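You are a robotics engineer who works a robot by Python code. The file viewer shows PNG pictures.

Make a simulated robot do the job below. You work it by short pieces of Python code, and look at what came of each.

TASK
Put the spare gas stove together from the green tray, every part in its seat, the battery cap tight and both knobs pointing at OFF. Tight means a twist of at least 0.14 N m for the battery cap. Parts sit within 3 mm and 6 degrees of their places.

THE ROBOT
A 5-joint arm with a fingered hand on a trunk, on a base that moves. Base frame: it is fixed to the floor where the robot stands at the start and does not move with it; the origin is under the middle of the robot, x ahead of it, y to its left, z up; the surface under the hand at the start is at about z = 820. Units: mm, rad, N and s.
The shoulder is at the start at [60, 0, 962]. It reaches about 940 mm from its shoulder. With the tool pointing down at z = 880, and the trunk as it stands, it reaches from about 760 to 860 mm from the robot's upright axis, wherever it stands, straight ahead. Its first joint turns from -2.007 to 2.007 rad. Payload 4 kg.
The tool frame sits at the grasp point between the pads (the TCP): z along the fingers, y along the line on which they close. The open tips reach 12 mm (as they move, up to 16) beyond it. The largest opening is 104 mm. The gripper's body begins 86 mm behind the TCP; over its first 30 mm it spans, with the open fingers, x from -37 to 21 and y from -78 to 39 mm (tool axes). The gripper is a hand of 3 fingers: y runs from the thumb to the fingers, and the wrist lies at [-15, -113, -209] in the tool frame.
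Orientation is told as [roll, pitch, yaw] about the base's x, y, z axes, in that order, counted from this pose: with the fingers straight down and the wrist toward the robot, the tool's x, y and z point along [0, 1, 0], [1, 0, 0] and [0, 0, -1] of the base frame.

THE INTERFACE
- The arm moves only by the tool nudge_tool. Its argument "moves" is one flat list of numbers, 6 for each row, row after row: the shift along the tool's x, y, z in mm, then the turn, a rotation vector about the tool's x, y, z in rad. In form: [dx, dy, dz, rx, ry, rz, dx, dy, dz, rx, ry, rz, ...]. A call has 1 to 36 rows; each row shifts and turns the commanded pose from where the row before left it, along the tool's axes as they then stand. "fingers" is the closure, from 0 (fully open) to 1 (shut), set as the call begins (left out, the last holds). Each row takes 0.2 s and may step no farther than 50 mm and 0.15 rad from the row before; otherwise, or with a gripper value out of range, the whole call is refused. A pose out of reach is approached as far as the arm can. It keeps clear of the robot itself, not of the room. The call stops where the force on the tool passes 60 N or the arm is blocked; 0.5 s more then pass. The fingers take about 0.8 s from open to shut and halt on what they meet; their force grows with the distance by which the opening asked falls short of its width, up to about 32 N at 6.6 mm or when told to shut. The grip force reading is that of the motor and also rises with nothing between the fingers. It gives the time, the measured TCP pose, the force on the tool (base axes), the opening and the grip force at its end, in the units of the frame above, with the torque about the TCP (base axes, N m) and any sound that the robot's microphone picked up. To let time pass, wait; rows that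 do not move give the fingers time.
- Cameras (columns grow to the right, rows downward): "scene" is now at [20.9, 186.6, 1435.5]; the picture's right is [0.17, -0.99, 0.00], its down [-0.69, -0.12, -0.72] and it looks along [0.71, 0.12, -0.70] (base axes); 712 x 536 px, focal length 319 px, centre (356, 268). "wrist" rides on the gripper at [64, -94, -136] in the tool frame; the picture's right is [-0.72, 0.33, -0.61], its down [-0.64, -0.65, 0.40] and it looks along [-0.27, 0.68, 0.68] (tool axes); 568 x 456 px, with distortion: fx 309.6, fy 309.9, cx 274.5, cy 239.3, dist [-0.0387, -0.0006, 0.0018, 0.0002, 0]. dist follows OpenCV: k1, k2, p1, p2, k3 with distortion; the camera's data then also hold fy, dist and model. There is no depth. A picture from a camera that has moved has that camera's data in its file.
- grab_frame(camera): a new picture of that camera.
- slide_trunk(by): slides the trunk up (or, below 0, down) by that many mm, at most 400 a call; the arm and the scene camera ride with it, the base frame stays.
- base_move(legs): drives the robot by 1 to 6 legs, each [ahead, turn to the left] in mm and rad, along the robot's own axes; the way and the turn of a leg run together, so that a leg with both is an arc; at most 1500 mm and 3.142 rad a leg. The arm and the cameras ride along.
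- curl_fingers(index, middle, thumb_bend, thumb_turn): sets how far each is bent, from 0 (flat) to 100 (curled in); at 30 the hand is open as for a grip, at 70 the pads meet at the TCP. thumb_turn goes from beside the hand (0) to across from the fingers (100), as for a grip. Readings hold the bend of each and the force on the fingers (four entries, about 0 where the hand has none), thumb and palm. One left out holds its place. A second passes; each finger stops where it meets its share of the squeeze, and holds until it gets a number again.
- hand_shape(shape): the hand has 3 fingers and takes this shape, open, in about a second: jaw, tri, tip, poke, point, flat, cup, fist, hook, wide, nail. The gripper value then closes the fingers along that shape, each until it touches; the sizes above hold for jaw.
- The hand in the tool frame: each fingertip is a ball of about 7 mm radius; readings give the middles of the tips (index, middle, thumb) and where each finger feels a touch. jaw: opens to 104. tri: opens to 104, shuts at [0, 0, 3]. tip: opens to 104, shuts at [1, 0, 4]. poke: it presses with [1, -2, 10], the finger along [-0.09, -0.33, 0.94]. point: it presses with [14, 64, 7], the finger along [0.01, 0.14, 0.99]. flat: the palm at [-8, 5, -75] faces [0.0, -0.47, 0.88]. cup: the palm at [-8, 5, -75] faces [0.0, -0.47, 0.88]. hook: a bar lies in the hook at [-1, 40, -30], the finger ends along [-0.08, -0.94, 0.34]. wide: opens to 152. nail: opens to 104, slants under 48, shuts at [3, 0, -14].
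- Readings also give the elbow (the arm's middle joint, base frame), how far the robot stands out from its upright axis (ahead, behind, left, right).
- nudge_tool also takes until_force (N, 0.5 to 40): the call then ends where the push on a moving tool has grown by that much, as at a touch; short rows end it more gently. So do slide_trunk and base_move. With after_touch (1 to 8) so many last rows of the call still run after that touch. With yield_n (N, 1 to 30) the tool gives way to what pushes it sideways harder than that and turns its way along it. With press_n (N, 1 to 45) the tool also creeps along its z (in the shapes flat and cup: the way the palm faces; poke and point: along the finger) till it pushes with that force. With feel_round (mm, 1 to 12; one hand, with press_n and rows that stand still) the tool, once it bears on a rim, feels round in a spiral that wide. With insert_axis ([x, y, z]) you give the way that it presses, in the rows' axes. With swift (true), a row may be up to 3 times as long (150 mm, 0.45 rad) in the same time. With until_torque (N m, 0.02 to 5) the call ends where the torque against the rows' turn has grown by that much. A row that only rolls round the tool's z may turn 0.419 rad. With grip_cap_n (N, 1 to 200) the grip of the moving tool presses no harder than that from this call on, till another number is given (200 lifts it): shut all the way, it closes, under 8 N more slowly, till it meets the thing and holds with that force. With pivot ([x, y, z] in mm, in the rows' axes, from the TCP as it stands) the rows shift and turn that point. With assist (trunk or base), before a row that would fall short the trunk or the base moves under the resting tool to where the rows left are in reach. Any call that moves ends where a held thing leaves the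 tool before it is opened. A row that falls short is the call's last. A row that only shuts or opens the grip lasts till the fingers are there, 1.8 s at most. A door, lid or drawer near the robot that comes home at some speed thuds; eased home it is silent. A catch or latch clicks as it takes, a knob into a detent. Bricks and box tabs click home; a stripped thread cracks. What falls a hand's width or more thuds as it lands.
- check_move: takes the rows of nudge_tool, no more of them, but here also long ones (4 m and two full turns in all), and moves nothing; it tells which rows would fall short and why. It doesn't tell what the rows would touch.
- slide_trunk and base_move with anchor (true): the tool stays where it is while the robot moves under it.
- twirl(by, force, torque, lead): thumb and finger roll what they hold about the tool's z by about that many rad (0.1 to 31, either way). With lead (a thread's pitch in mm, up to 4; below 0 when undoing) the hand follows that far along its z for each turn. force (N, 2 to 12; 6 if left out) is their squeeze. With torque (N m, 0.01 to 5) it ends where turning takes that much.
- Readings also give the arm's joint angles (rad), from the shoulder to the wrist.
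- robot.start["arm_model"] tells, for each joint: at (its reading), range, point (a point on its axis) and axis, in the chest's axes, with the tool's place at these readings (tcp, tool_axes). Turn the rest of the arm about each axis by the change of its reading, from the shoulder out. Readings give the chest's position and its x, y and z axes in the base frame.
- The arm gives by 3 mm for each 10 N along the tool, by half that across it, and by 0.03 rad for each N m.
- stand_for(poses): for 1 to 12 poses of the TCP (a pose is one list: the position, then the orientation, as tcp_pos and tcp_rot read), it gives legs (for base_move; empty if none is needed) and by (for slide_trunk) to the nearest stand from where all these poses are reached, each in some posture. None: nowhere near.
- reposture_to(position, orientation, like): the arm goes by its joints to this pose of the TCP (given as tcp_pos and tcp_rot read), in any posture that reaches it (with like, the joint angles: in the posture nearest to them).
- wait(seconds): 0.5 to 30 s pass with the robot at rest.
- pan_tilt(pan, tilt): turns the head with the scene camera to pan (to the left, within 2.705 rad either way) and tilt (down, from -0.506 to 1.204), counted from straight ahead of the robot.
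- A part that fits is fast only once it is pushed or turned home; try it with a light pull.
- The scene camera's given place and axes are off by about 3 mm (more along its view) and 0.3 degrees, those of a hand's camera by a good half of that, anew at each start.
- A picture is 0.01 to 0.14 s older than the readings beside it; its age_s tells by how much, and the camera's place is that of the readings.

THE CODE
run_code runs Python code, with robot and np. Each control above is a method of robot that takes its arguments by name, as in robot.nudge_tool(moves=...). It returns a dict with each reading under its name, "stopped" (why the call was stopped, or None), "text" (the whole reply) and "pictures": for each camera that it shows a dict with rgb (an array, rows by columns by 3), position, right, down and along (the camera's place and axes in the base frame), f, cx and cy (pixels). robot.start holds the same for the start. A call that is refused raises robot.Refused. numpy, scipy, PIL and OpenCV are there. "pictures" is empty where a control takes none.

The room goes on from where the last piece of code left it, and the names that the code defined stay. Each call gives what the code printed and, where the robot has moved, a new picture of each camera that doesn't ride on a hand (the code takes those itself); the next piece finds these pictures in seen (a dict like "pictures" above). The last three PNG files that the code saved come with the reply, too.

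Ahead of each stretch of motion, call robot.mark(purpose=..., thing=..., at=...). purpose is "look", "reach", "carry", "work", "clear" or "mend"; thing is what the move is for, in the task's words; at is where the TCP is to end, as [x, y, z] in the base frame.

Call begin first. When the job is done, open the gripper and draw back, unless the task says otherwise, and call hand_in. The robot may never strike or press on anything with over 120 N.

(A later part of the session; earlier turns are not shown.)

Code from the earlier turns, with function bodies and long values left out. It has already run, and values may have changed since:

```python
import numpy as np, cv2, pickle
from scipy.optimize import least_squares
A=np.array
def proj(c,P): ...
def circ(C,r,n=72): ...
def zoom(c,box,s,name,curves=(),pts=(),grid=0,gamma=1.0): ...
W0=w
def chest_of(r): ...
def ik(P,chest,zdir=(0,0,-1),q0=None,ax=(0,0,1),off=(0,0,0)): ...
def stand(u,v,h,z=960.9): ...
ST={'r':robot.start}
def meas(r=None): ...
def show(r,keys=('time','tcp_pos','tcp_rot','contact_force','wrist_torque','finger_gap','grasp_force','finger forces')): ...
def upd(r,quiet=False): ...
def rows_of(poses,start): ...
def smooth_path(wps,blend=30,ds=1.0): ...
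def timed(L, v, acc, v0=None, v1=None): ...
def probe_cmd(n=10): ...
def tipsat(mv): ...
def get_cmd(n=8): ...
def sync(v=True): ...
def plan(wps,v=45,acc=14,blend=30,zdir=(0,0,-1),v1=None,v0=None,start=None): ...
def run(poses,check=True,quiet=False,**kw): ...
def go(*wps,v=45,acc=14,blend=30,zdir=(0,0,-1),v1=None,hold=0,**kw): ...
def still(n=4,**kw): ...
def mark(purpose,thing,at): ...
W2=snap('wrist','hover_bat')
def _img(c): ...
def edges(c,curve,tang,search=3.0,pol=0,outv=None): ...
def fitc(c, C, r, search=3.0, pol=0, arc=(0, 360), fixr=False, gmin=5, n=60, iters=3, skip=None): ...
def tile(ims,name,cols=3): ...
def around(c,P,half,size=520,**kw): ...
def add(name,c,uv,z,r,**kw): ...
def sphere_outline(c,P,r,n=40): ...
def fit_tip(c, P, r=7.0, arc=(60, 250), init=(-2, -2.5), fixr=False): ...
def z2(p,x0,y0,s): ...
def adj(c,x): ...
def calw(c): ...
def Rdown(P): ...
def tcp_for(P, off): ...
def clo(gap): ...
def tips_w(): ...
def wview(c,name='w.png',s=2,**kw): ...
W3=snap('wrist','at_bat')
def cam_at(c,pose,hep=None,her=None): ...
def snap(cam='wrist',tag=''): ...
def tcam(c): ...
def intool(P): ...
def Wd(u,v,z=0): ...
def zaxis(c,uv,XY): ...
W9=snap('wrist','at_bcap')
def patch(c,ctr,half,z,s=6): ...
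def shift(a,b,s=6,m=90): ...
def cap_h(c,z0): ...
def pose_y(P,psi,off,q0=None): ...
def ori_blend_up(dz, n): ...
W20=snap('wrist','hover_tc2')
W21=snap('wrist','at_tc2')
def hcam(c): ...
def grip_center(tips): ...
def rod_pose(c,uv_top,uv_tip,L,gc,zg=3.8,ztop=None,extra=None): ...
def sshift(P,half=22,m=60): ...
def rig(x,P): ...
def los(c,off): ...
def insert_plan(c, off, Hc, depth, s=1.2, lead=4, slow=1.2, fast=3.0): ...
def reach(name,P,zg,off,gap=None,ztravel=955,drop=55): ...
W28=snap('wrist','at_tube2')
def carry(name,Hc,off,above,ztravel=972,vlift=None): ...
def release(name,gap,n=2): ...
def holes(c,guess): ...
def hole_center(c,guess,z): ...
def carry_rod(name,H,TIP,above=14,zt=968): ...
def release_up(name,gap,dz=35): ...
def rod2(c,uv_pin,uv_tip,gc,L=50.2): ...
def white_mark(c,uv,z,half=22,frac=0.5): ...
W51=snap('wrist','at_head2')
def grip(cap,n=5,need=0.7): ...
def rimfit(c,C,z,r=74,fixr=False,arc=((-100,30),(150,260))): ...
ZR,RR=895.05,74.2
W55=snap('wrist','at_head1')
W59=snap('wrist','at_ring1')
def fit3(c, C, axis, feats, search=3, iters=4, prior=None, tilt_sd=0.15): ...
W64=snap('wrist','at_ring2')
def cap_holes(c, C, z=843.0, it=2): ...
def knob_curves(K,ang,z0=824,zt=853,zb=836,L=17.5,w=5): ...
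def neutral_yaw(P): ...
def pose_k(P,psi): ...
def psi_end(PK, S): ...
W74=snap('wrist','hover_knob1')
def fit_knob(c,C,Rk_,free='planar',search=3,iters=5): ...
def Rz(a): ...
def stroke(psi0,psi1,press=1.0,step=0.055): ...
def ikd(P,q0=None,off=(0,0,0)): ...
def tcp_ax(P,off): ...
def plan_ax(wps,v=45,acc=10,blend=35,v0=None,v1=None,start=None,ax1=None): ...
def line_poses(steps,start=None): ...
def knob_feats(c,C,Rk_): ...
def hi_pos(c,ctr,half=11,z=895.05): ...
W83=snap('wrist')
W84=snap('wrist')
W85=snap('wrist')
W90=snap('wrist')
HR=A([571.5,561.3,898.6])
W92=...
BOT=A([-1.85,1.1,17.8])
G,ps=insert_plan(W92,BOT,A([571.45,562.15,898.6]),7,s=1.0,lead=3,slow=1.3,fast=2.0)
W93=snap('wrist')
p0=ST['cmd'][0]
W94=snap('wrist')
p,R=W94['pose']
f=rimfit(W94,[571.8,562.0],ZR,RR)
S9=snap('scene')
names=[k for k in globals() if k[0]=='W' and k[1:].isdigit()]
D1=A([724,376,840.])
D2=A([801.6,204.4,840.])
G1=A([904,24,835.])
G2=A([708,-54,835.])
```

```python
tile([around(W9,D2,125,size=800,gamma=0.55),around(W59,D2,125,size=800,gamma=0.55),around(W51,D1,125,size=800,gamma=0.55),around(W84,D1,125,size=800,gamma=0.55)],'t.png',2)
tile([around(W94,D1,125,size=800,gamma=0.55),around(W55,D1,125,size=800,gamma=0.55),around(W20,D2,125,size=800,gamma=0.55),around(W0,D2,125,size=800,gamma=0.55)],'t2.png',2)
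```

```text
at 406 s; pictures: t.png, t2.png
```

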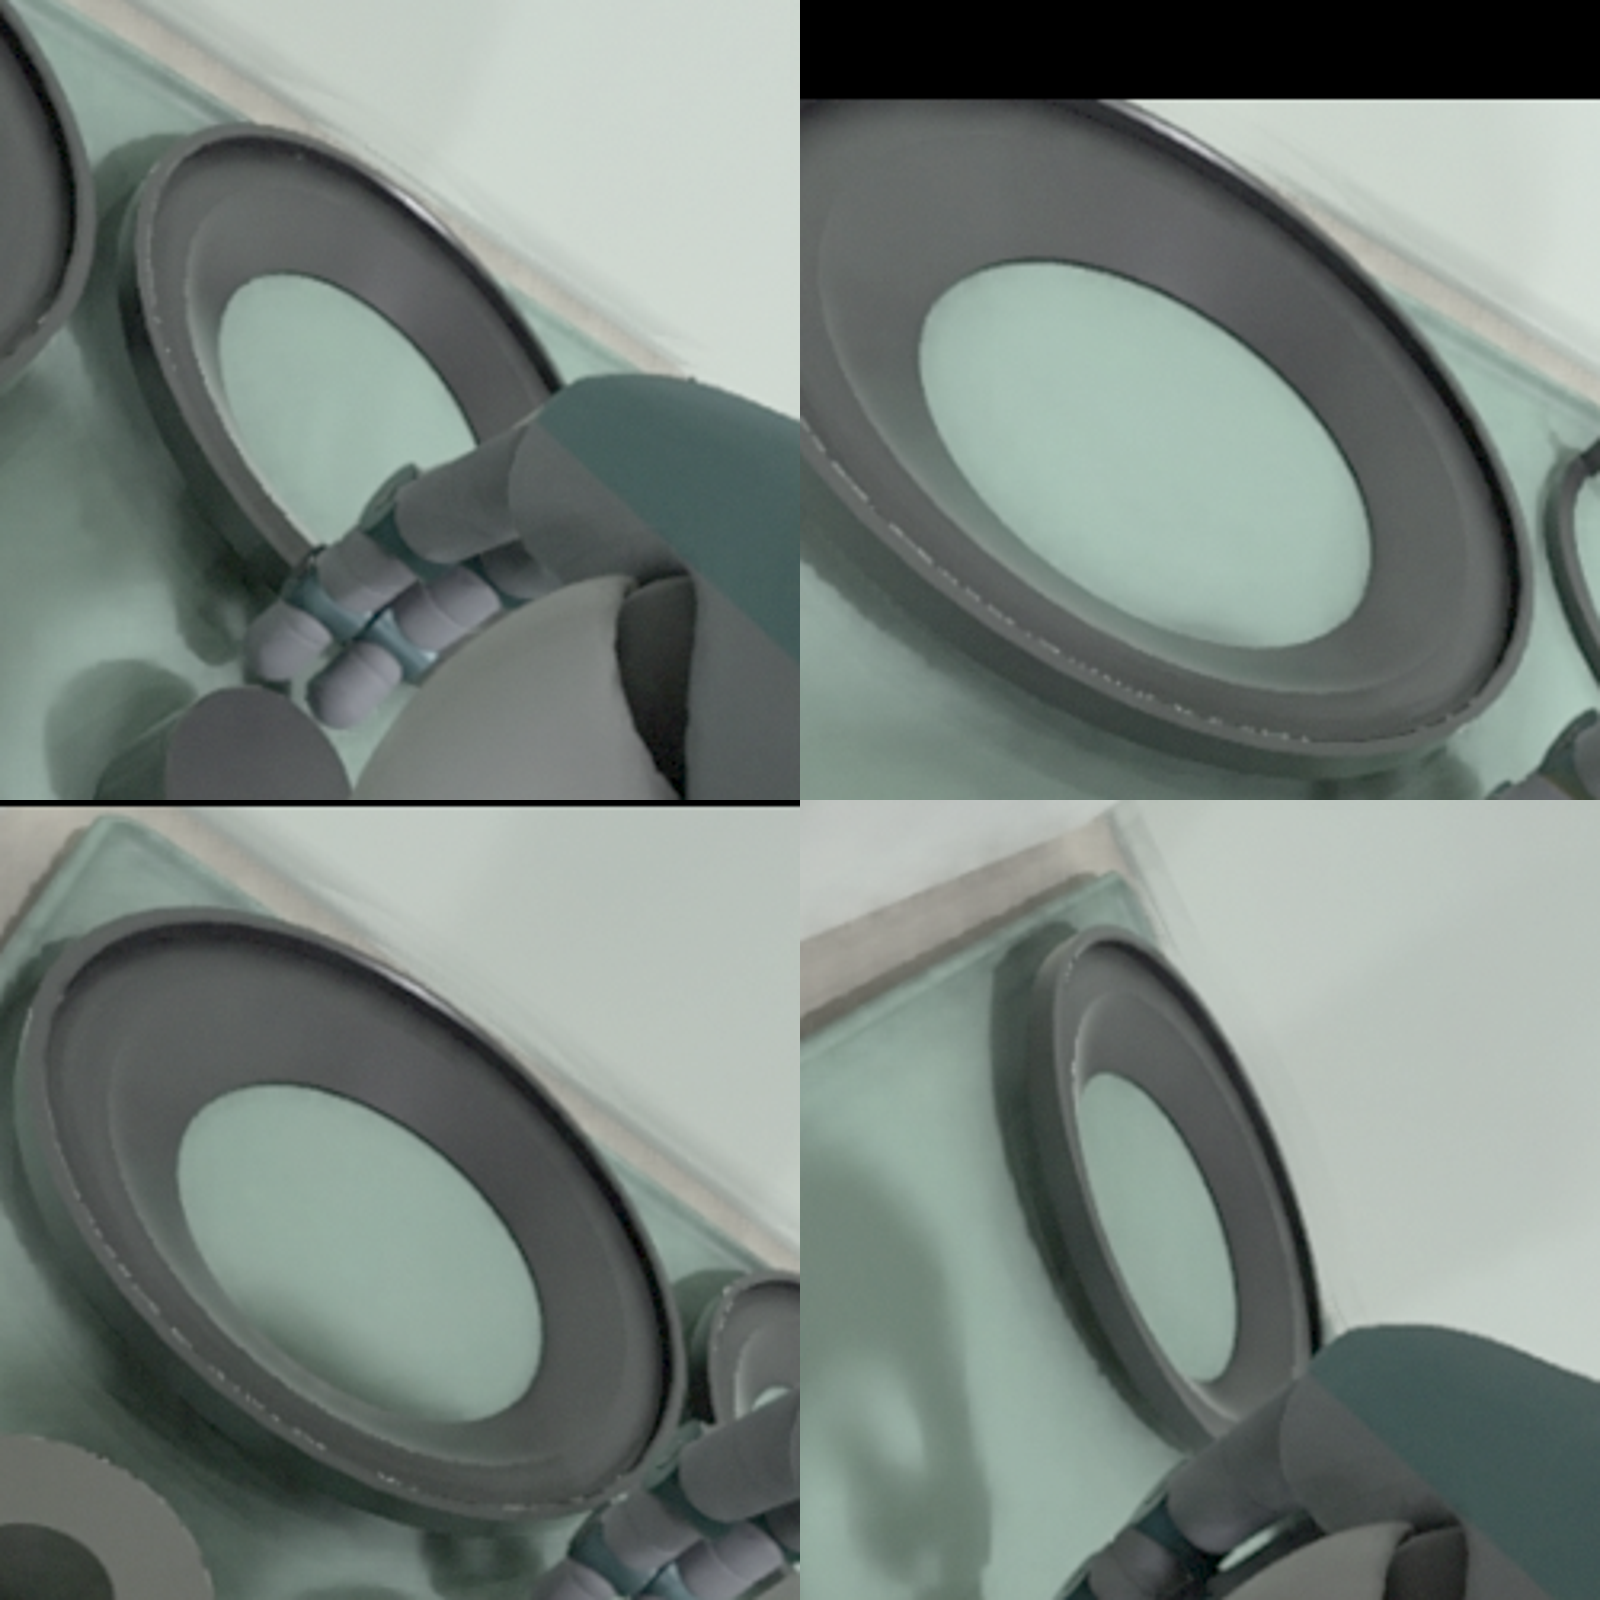

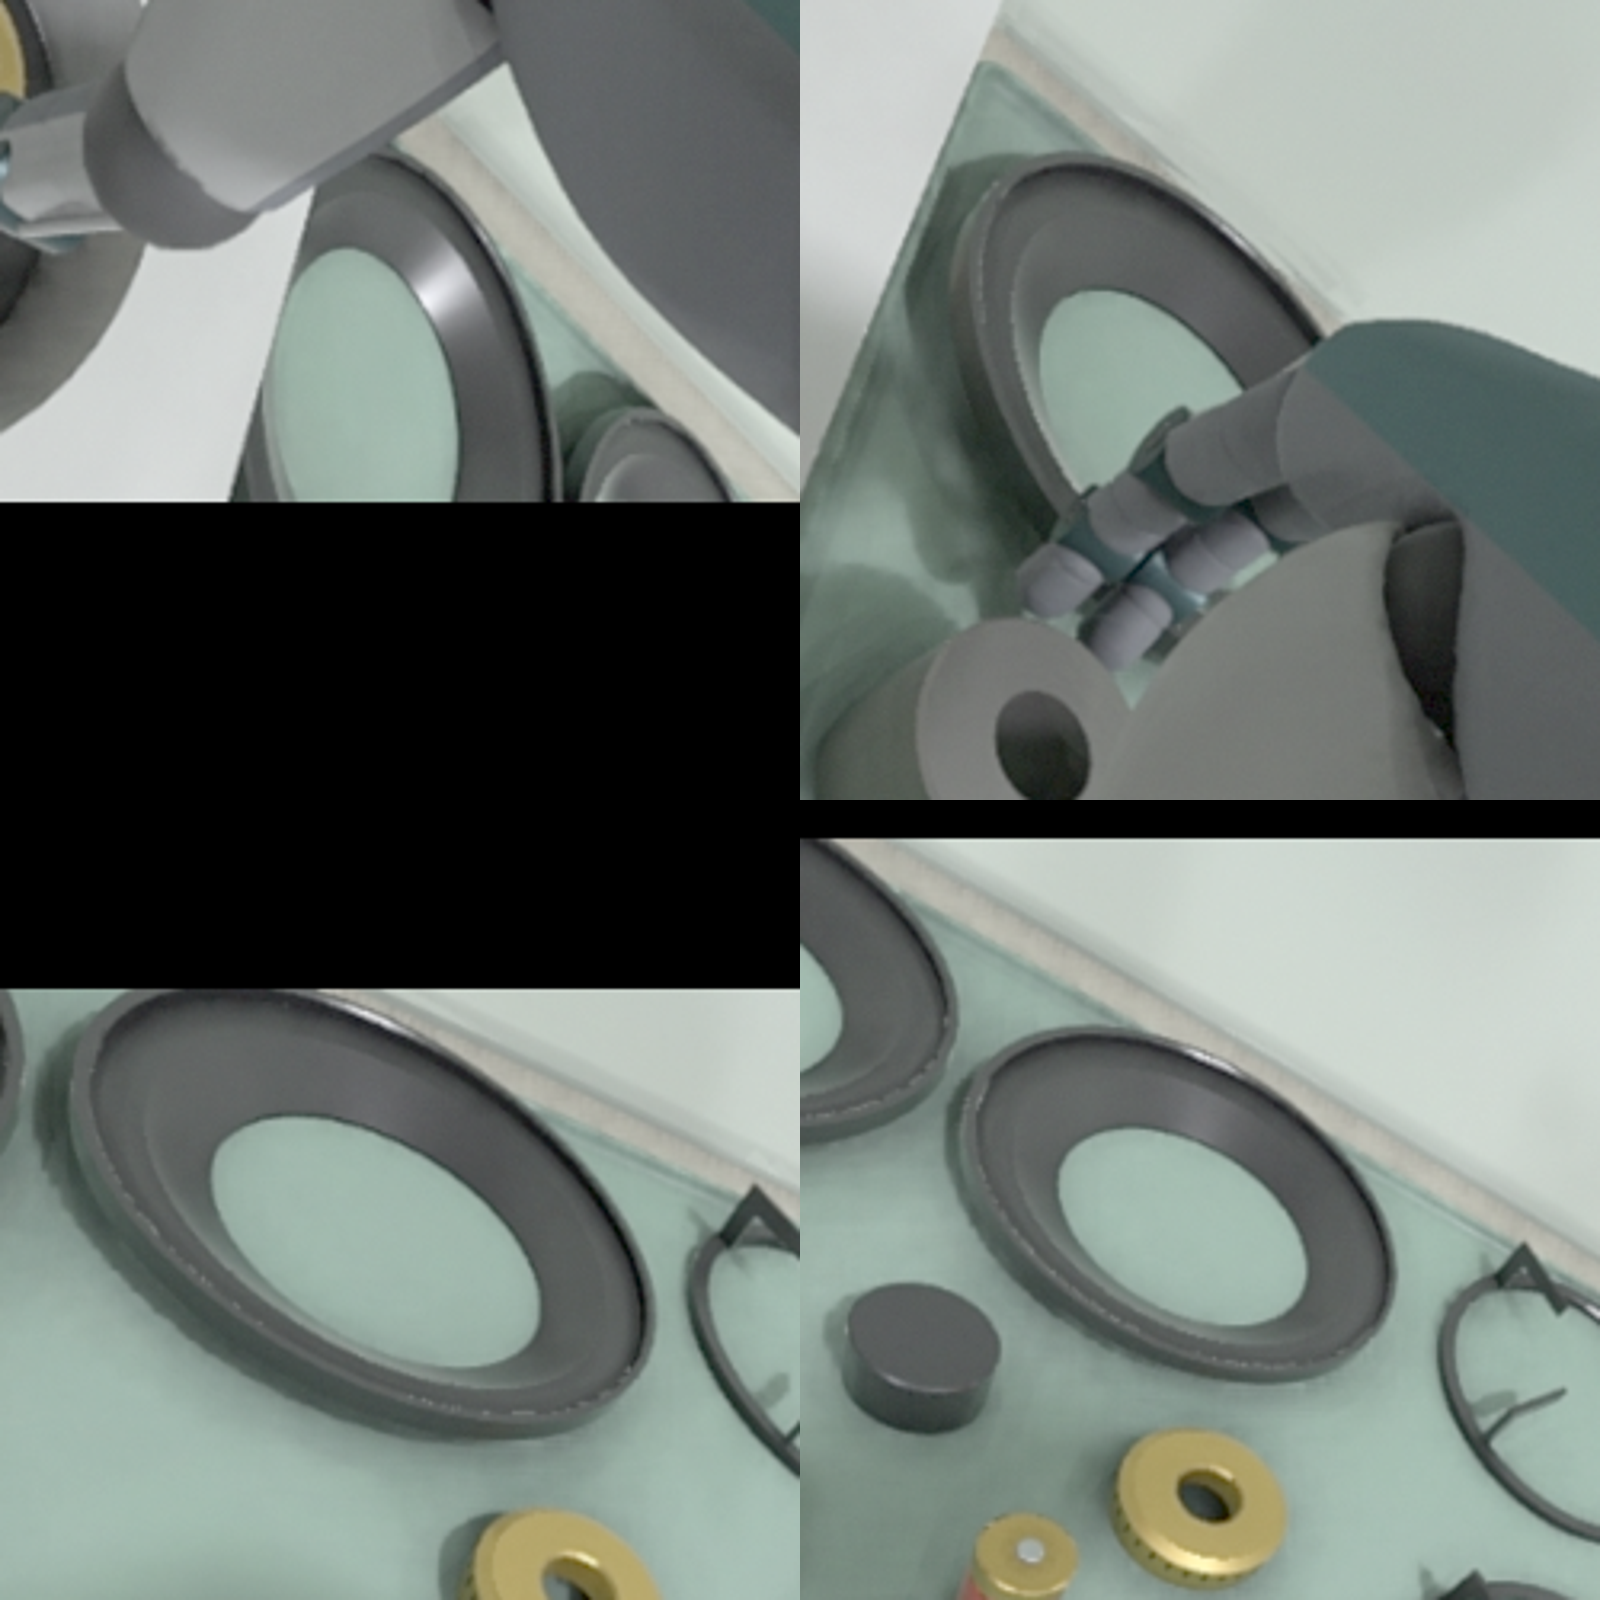

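```python
def multi_circle(cs,C,r,pol=0,arcs=None,search=4,iters=5,fix=()):
    x=A([C[0],C[1],C[2],r],float); x0=x.copy()
    def geo(c,x,arc):
        d=c['position']-x[:3]; a0=np.arctan2(d[1],d[0]); t=a0+np.radians(np.concatenate([np.arange(a,b,4) for a,b in arc])); U=np.c_[np.cos(t),np.sin(t),0*t]
        return x[:3]+x[3]*U,np.c_[-np.sin(t),np.cos(t),0*t],U
    for it in range(iters):
        E=[]
        for c,arc in zip(cs,arcs):
            P_,Tn,U=geo(c,x,arc); E.append(edges(c,P_,Tn,max(1.3,search/(1+it*0.7)),pol,U))
        def f(y):
            out=[]
            for c,arc,(e,n,g) in zip(cs,arcs,E):
                P_=geo(c,y,arc)[0]; ok=(g>3)&(e[:,0]>2)&(e[:,1]>2)&(e[:,0]<565)&(e[:,1]<453); out.append(((proj(c,P_[ok])-e[ok])*n[ok]).sum(1))
            out.append(A([(y[i]-x0[i])*50 for i in fix])); return np.concatenate(out)
        s=least_squares(f,x,loss='cauchy',f_scale=0.4); x=s.x
    return x,float(np.median(abs(s.fun)))
FAR=((110,250),)
c2=[W59,W20,W0,W3,W28]; c1=[W51,W83,W84,W85,W90,W74]
h2=multi_circle(c2,[801.6,204.4,825.5],52,-1,[((70,290),)]*5,search=5); print(h2)
h1=multi_circle(c1,[724,376,825.5],52,-1,[((90,270),)]*6,search=6); print(h1)
tile([around(c,D,110,size=520,gamma=0.55,curves=[circ(h[0][:3],h[0][3])]) for c,D,h in [(W59,D2,h2),(W20,D2,h2),(W0,D2,h2),(W51,D1,h1),(W84,D1,h1),(W90,D1,h1)]],'t.png',3)
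```

```text
(array([800.361, 204.014, 825.762,  51.404]), 0.3125198739479709)
(array([721.702, 372.794, 825.905,  51.228]), 0.19263155450602865)
at 406 s; pictures: t.png
```

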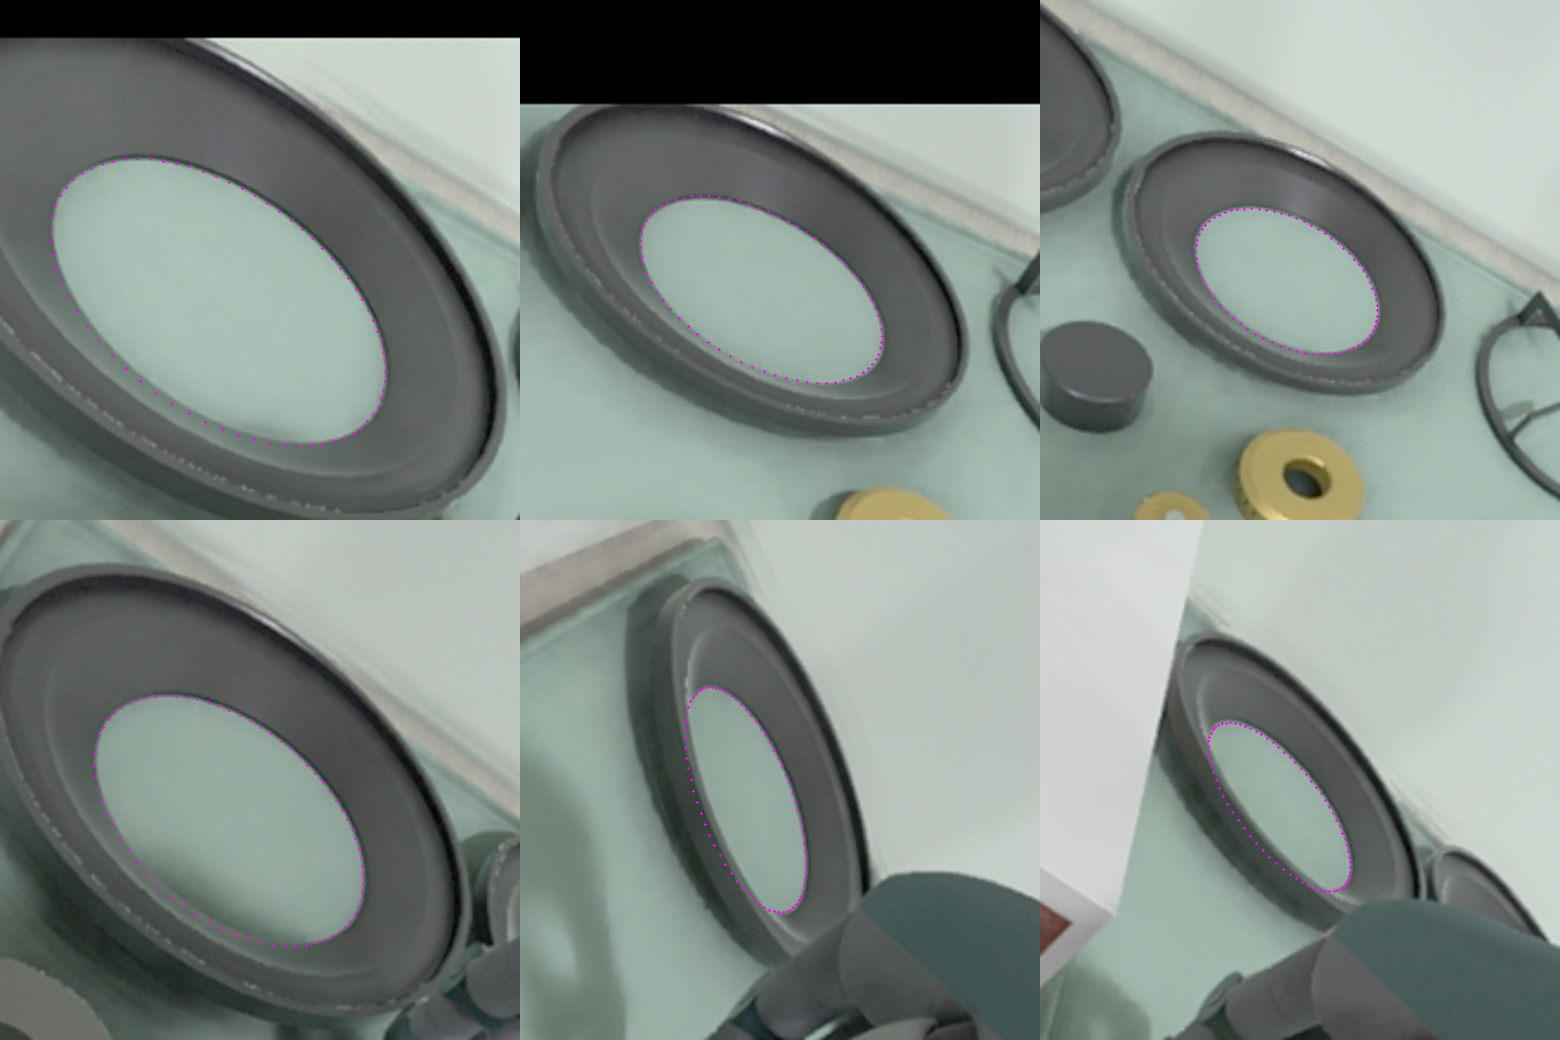

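```python
from scipy.ndimage import gaussian_filter, map_coordinates
from PIL import Image, ImageDraw
def rzmap(c,C,az,rr=(45,98),zz=(818,856),s=14):
    I=np.log(gaussian_filter(c['rgb'].astype(float).mean(2),0.5)+6); gy,gx=np.gradient(I); Gm=np.hypot(gx,gy)
    r_=np.arange(rr[0],rr[1],1/s*2); z_=np.arange(zz[1],zz[0],-1/s*2); Rr,Zz=np.meshgrid(r_,z_)
    d=c['position']-C; a0=np.arctan2(d[1],d[0]); acc=[]
    for a in a0+np.radians(az):
        u=proj(c,np.c_[C[0]+Rr.ravel()*np.cos(a),C[1]+Rr.ravel()*np.sin(a),Zz.ravel()])
        acc.append(map_coordinates(Gm,[u[:,1],u[:,0]],order=1,cval=np.nan).reshape(Rr.shape))
    return np.nanmean(np.minimum(acc,0.15),0)
def show(maps,rr=(45,98),zz=(818,856),s=14):
    M=np.stack([np.clip(np.nan_to_num(m)/0.12,0,1) for m in maps],-1); im=Image.fromarray((M*255).astype(np.uint8)).resize((M.shape[1]*2,M.shape[0]*2),Image.BILINEAR); d=ImageDraw.Draw(im)
    for r_ in range(50,rr[1],5): d.line([((r_-rr[0])*s,0),((r_-rr[0])*s,8)],fill='yellow'); d.text(((r_-rr[0])*s+2,8),str(r_),fill='yellow')
    for z_ in range(820,zz[1],5):
        d.text((2,(zz[1]-z_)*s-5),str(z_),fill='yellow')
        for r_ in range(50,rr[1],5): d.ellipse([(r_-rr[0])*s-1,(zz[1]-z_)*s-1,(r_-rr[0])*s+1,(zz[1]-z_)*s+1],fill='white')
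    return im
ims=[]
for c,h in ((W59,h2),(W51,h1),(W20,h2),(W0,h2)):
    x,res=multi_circle([c],[h[0][0],h[0][1],825.6],51.3,-1,[((60,300),)],fix=(2,)); print(x,res)
    ims.append(show([rzmap(c,x[:3],np.arange(-12,13,3)),rzmap(c,x[:3],np.r_[np.arange(72,90,3),np.arange(-90,-72,3)]),rzmap(c,x[:3],np.arange(168,193,3))]))
W_=ims[0].width; H_=ims[0].height; T=Image.new('RGB',(2*W_,2*H_))
for i,im in enumerate(ims): T.paste(im,((i%2)*W_,(i//2)*H_))
T.save('t.png')
```

```text
[800.732 204.009 825.6    51.302] 0.07401060182755237
[722.286 372.717 825.6    51.354] 0.082806890870816
[799.359 203.286 825.6    51.372] 0.10228970101557046
[801.076 204.493 825.6    51.672] 0.09154494866091496
at 406 s; pictures: t.png
```

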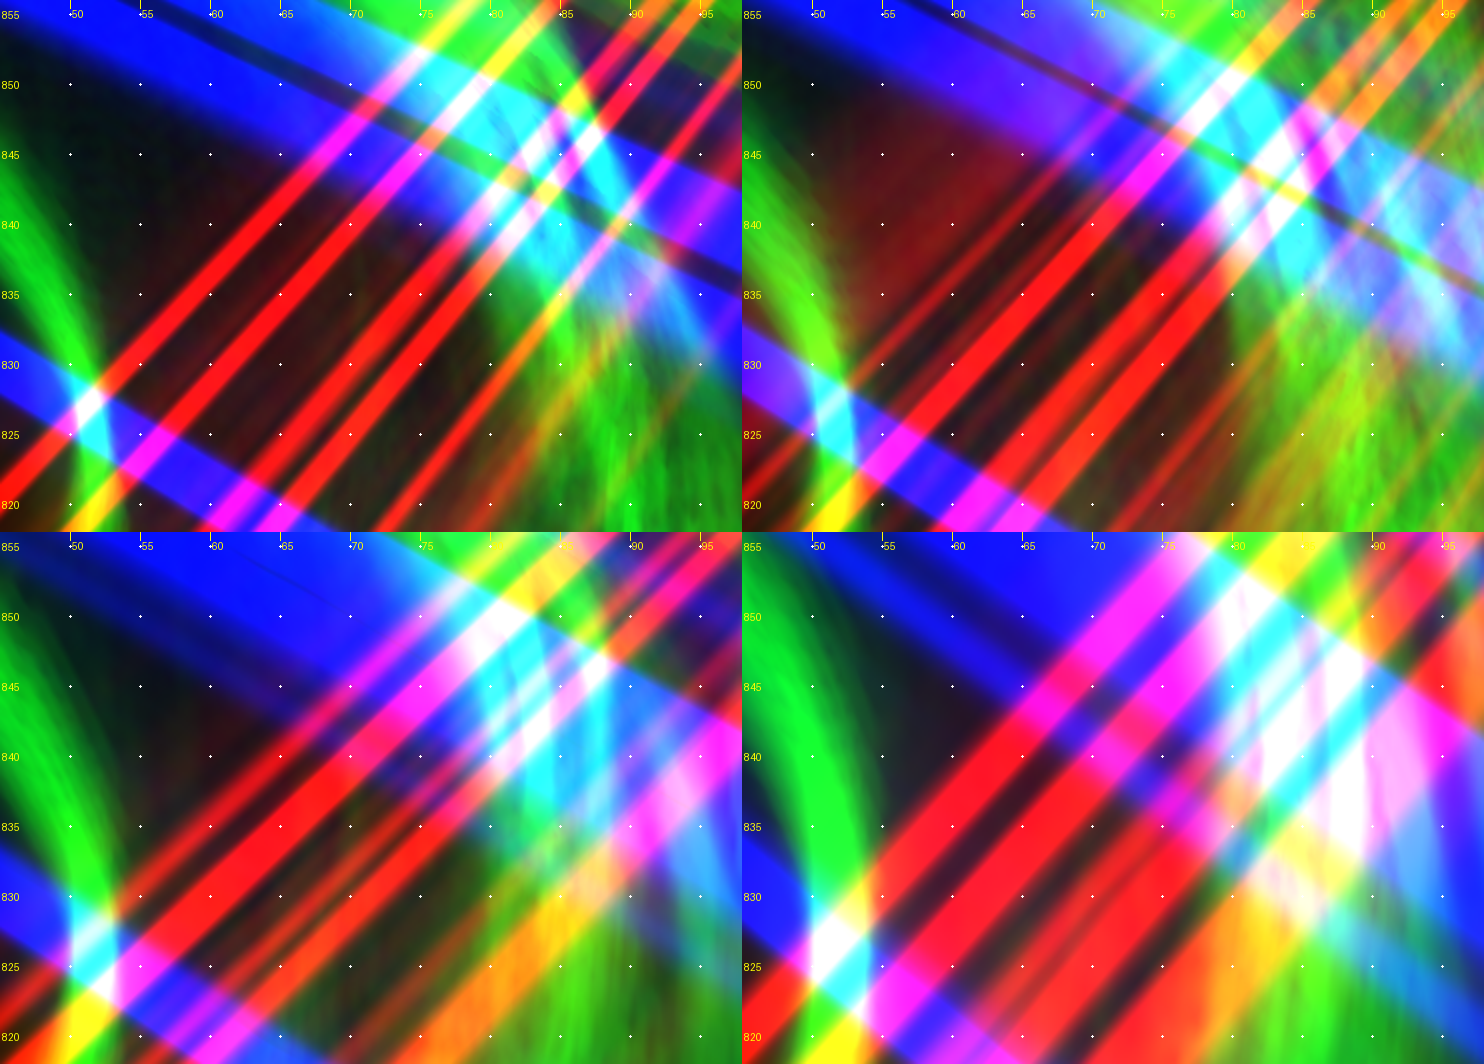

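```python
for nm in ['W0','W1','W2','W3','W20','W23','W64','W59','W21']:
    c=globals().get(nm)
    if c: print(nm,c['position'].round(0),[proj(c,D[None])[0].round(0) for D in (G1,G2)])
tile([around(W0,G1,125,size=800,gamma=0.55),around(W64,G1,125,size=800,gamma=0.55),around(W20,G1,125,size=800,gamma=0.55),around(W21,G1,125,size=800,gamma=0.55)],'t.png',2)
tile([around(W0,G2,125,size=800,gamma=0.55),around(W2,G2,125,size=800,gamma=0.55),around(W20,G2,125,size=800,gamma=0.55),around(S9,(G1+G2)/2,220,size=800,gamma=0.7)],'t2.png',2)
```

```text
W0 [ 468.   80. 1156.] [array([267., 171.]), array([259., 284.])]
W1 [ 425. -286. 1135.] [array([1365.,  840.]), array([-38., 159.])]
W2 [ 527.  242. 1134.] [array([307., 208.]), array([330., 337.])]
W3 [ 534.  220. 1005.] [array([351., 147.]), array([398., 298.])]
W20 [ 493.  176. 1064.] [array([277., 111.]), array([318., 241.])]
W23 [ 494.  176. 1048.] [array([284., 103.]), array([327., 236.])]
W64 [552. 164. 972.] [array([319.,  86.]), array([381., 254.])]
W59 [609. 201. 973.] [array([361., 159.]), array([425., 357.])]
W21 [493. 176. 998.] [array([308.,  78.]), array([360., 217.])]
at 406 s; pictures: t.png, t2.png
```

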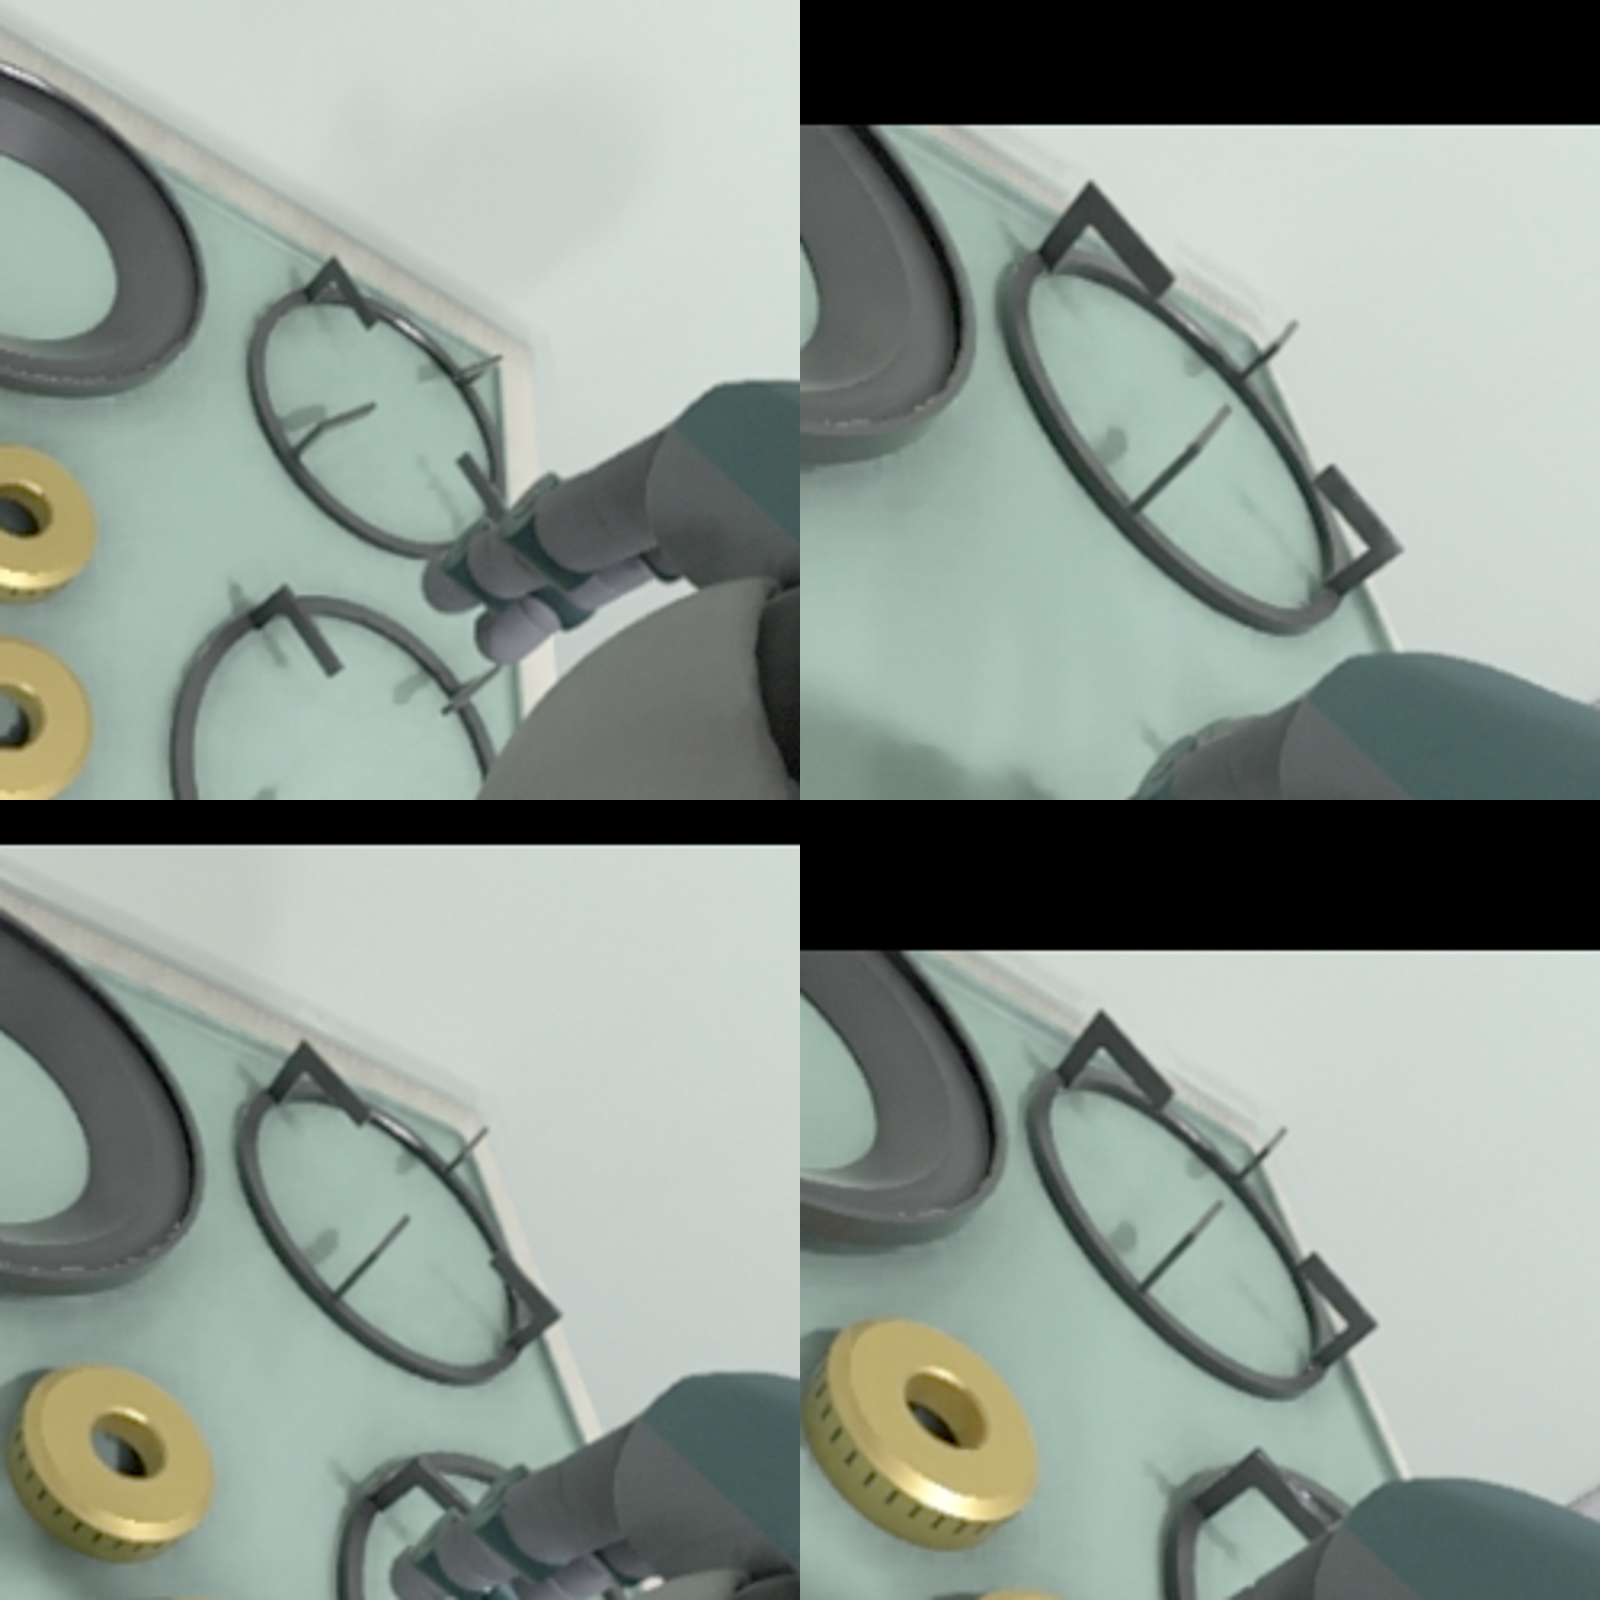

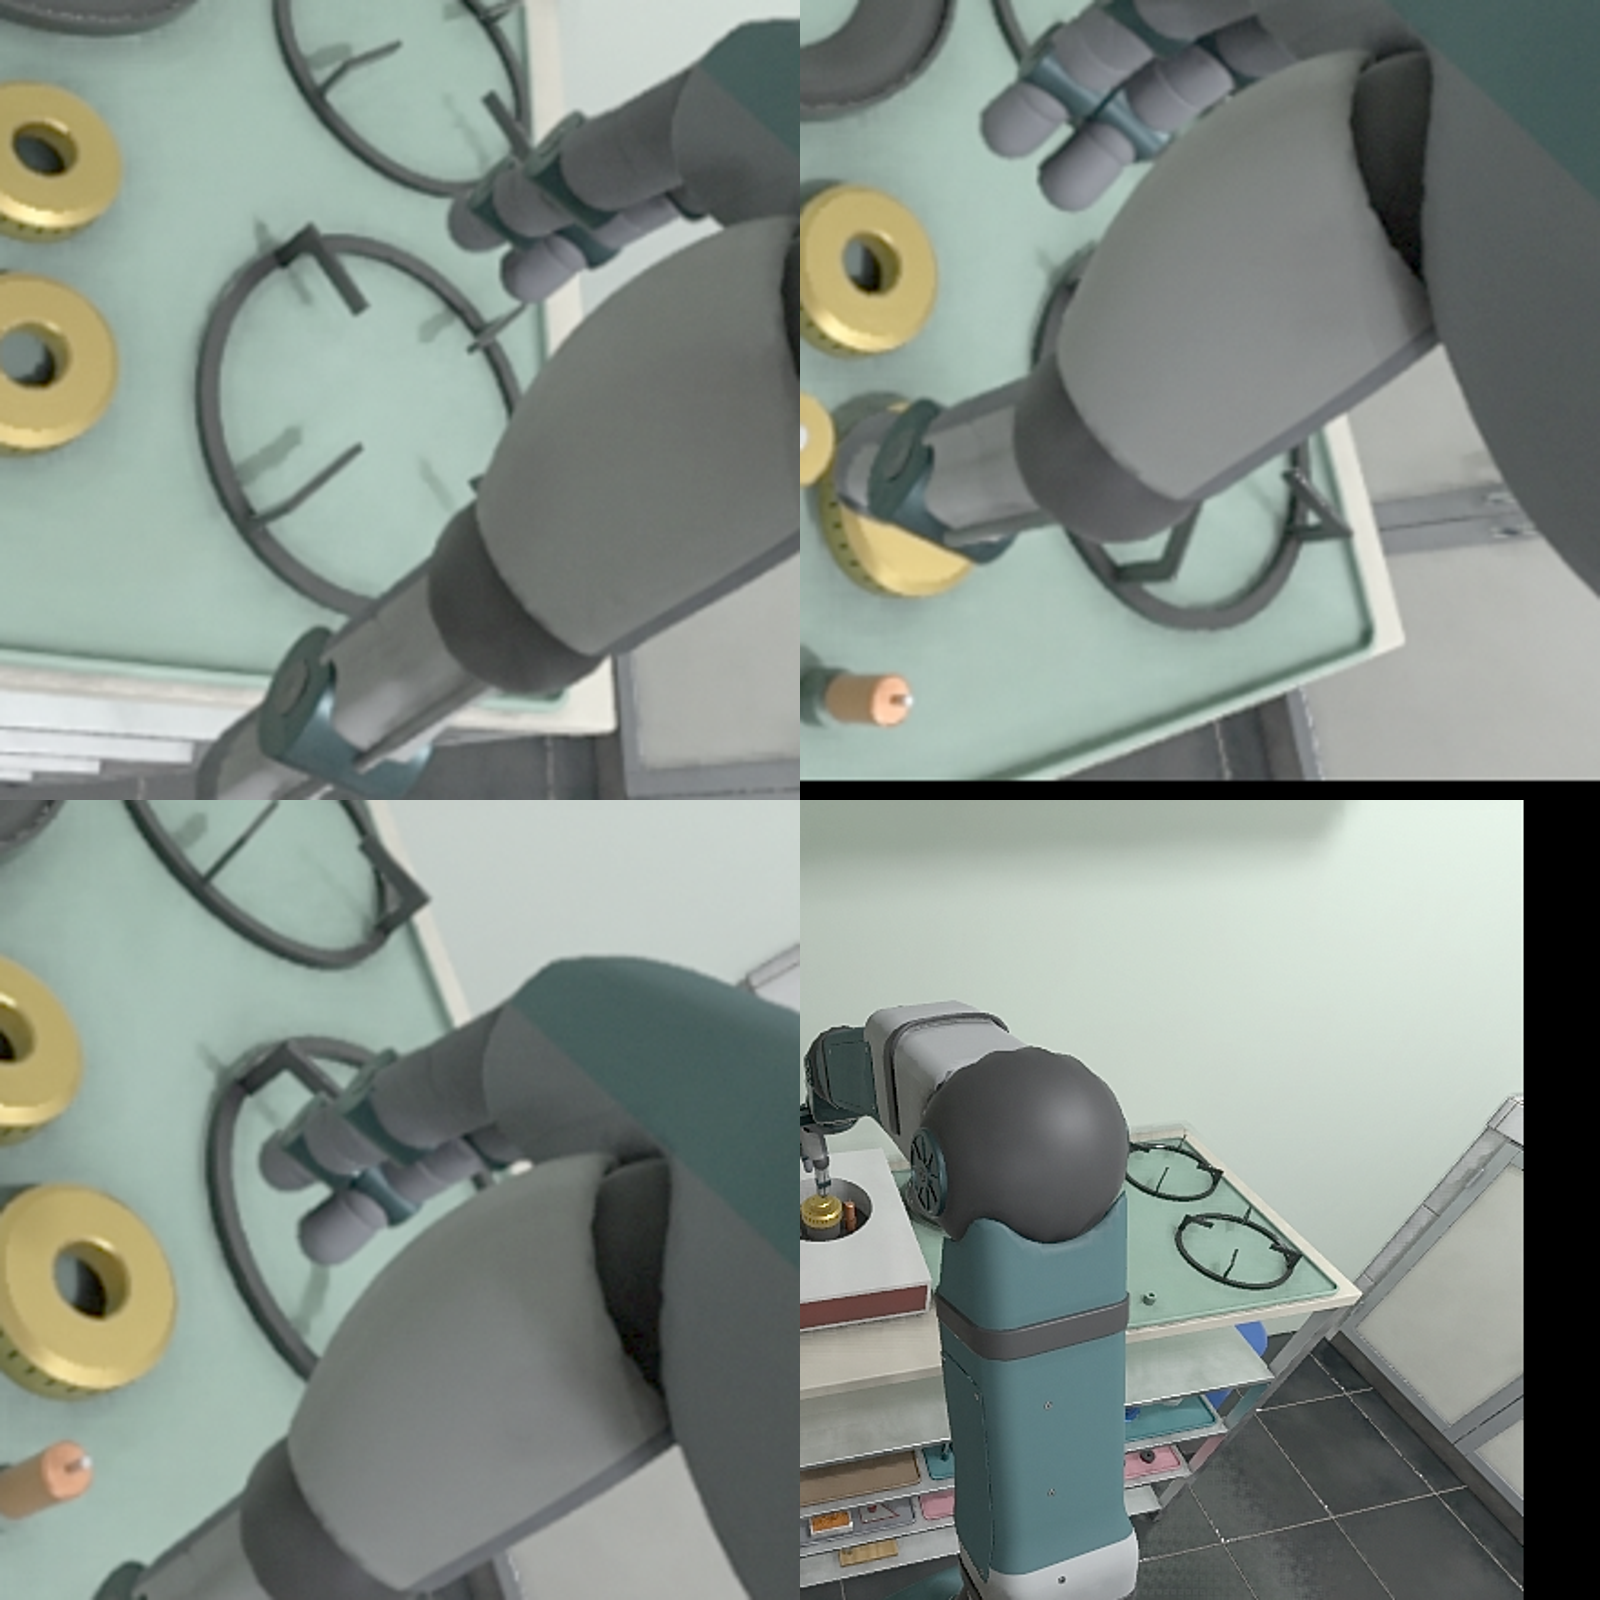

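```python
zoom(W64,(255,5,405,155),8,'a.png',grid=10,gamma=0.55)
zoom(W0,(215,120,315,220),12,'b.png',grid=10,gamma=0.55)
zoom(W0,(195,215,345,365),8,'c.png',grid=10,gamma=0.55)
```

```text
at 406 s; pictures: a.png, b.png, c.png
```

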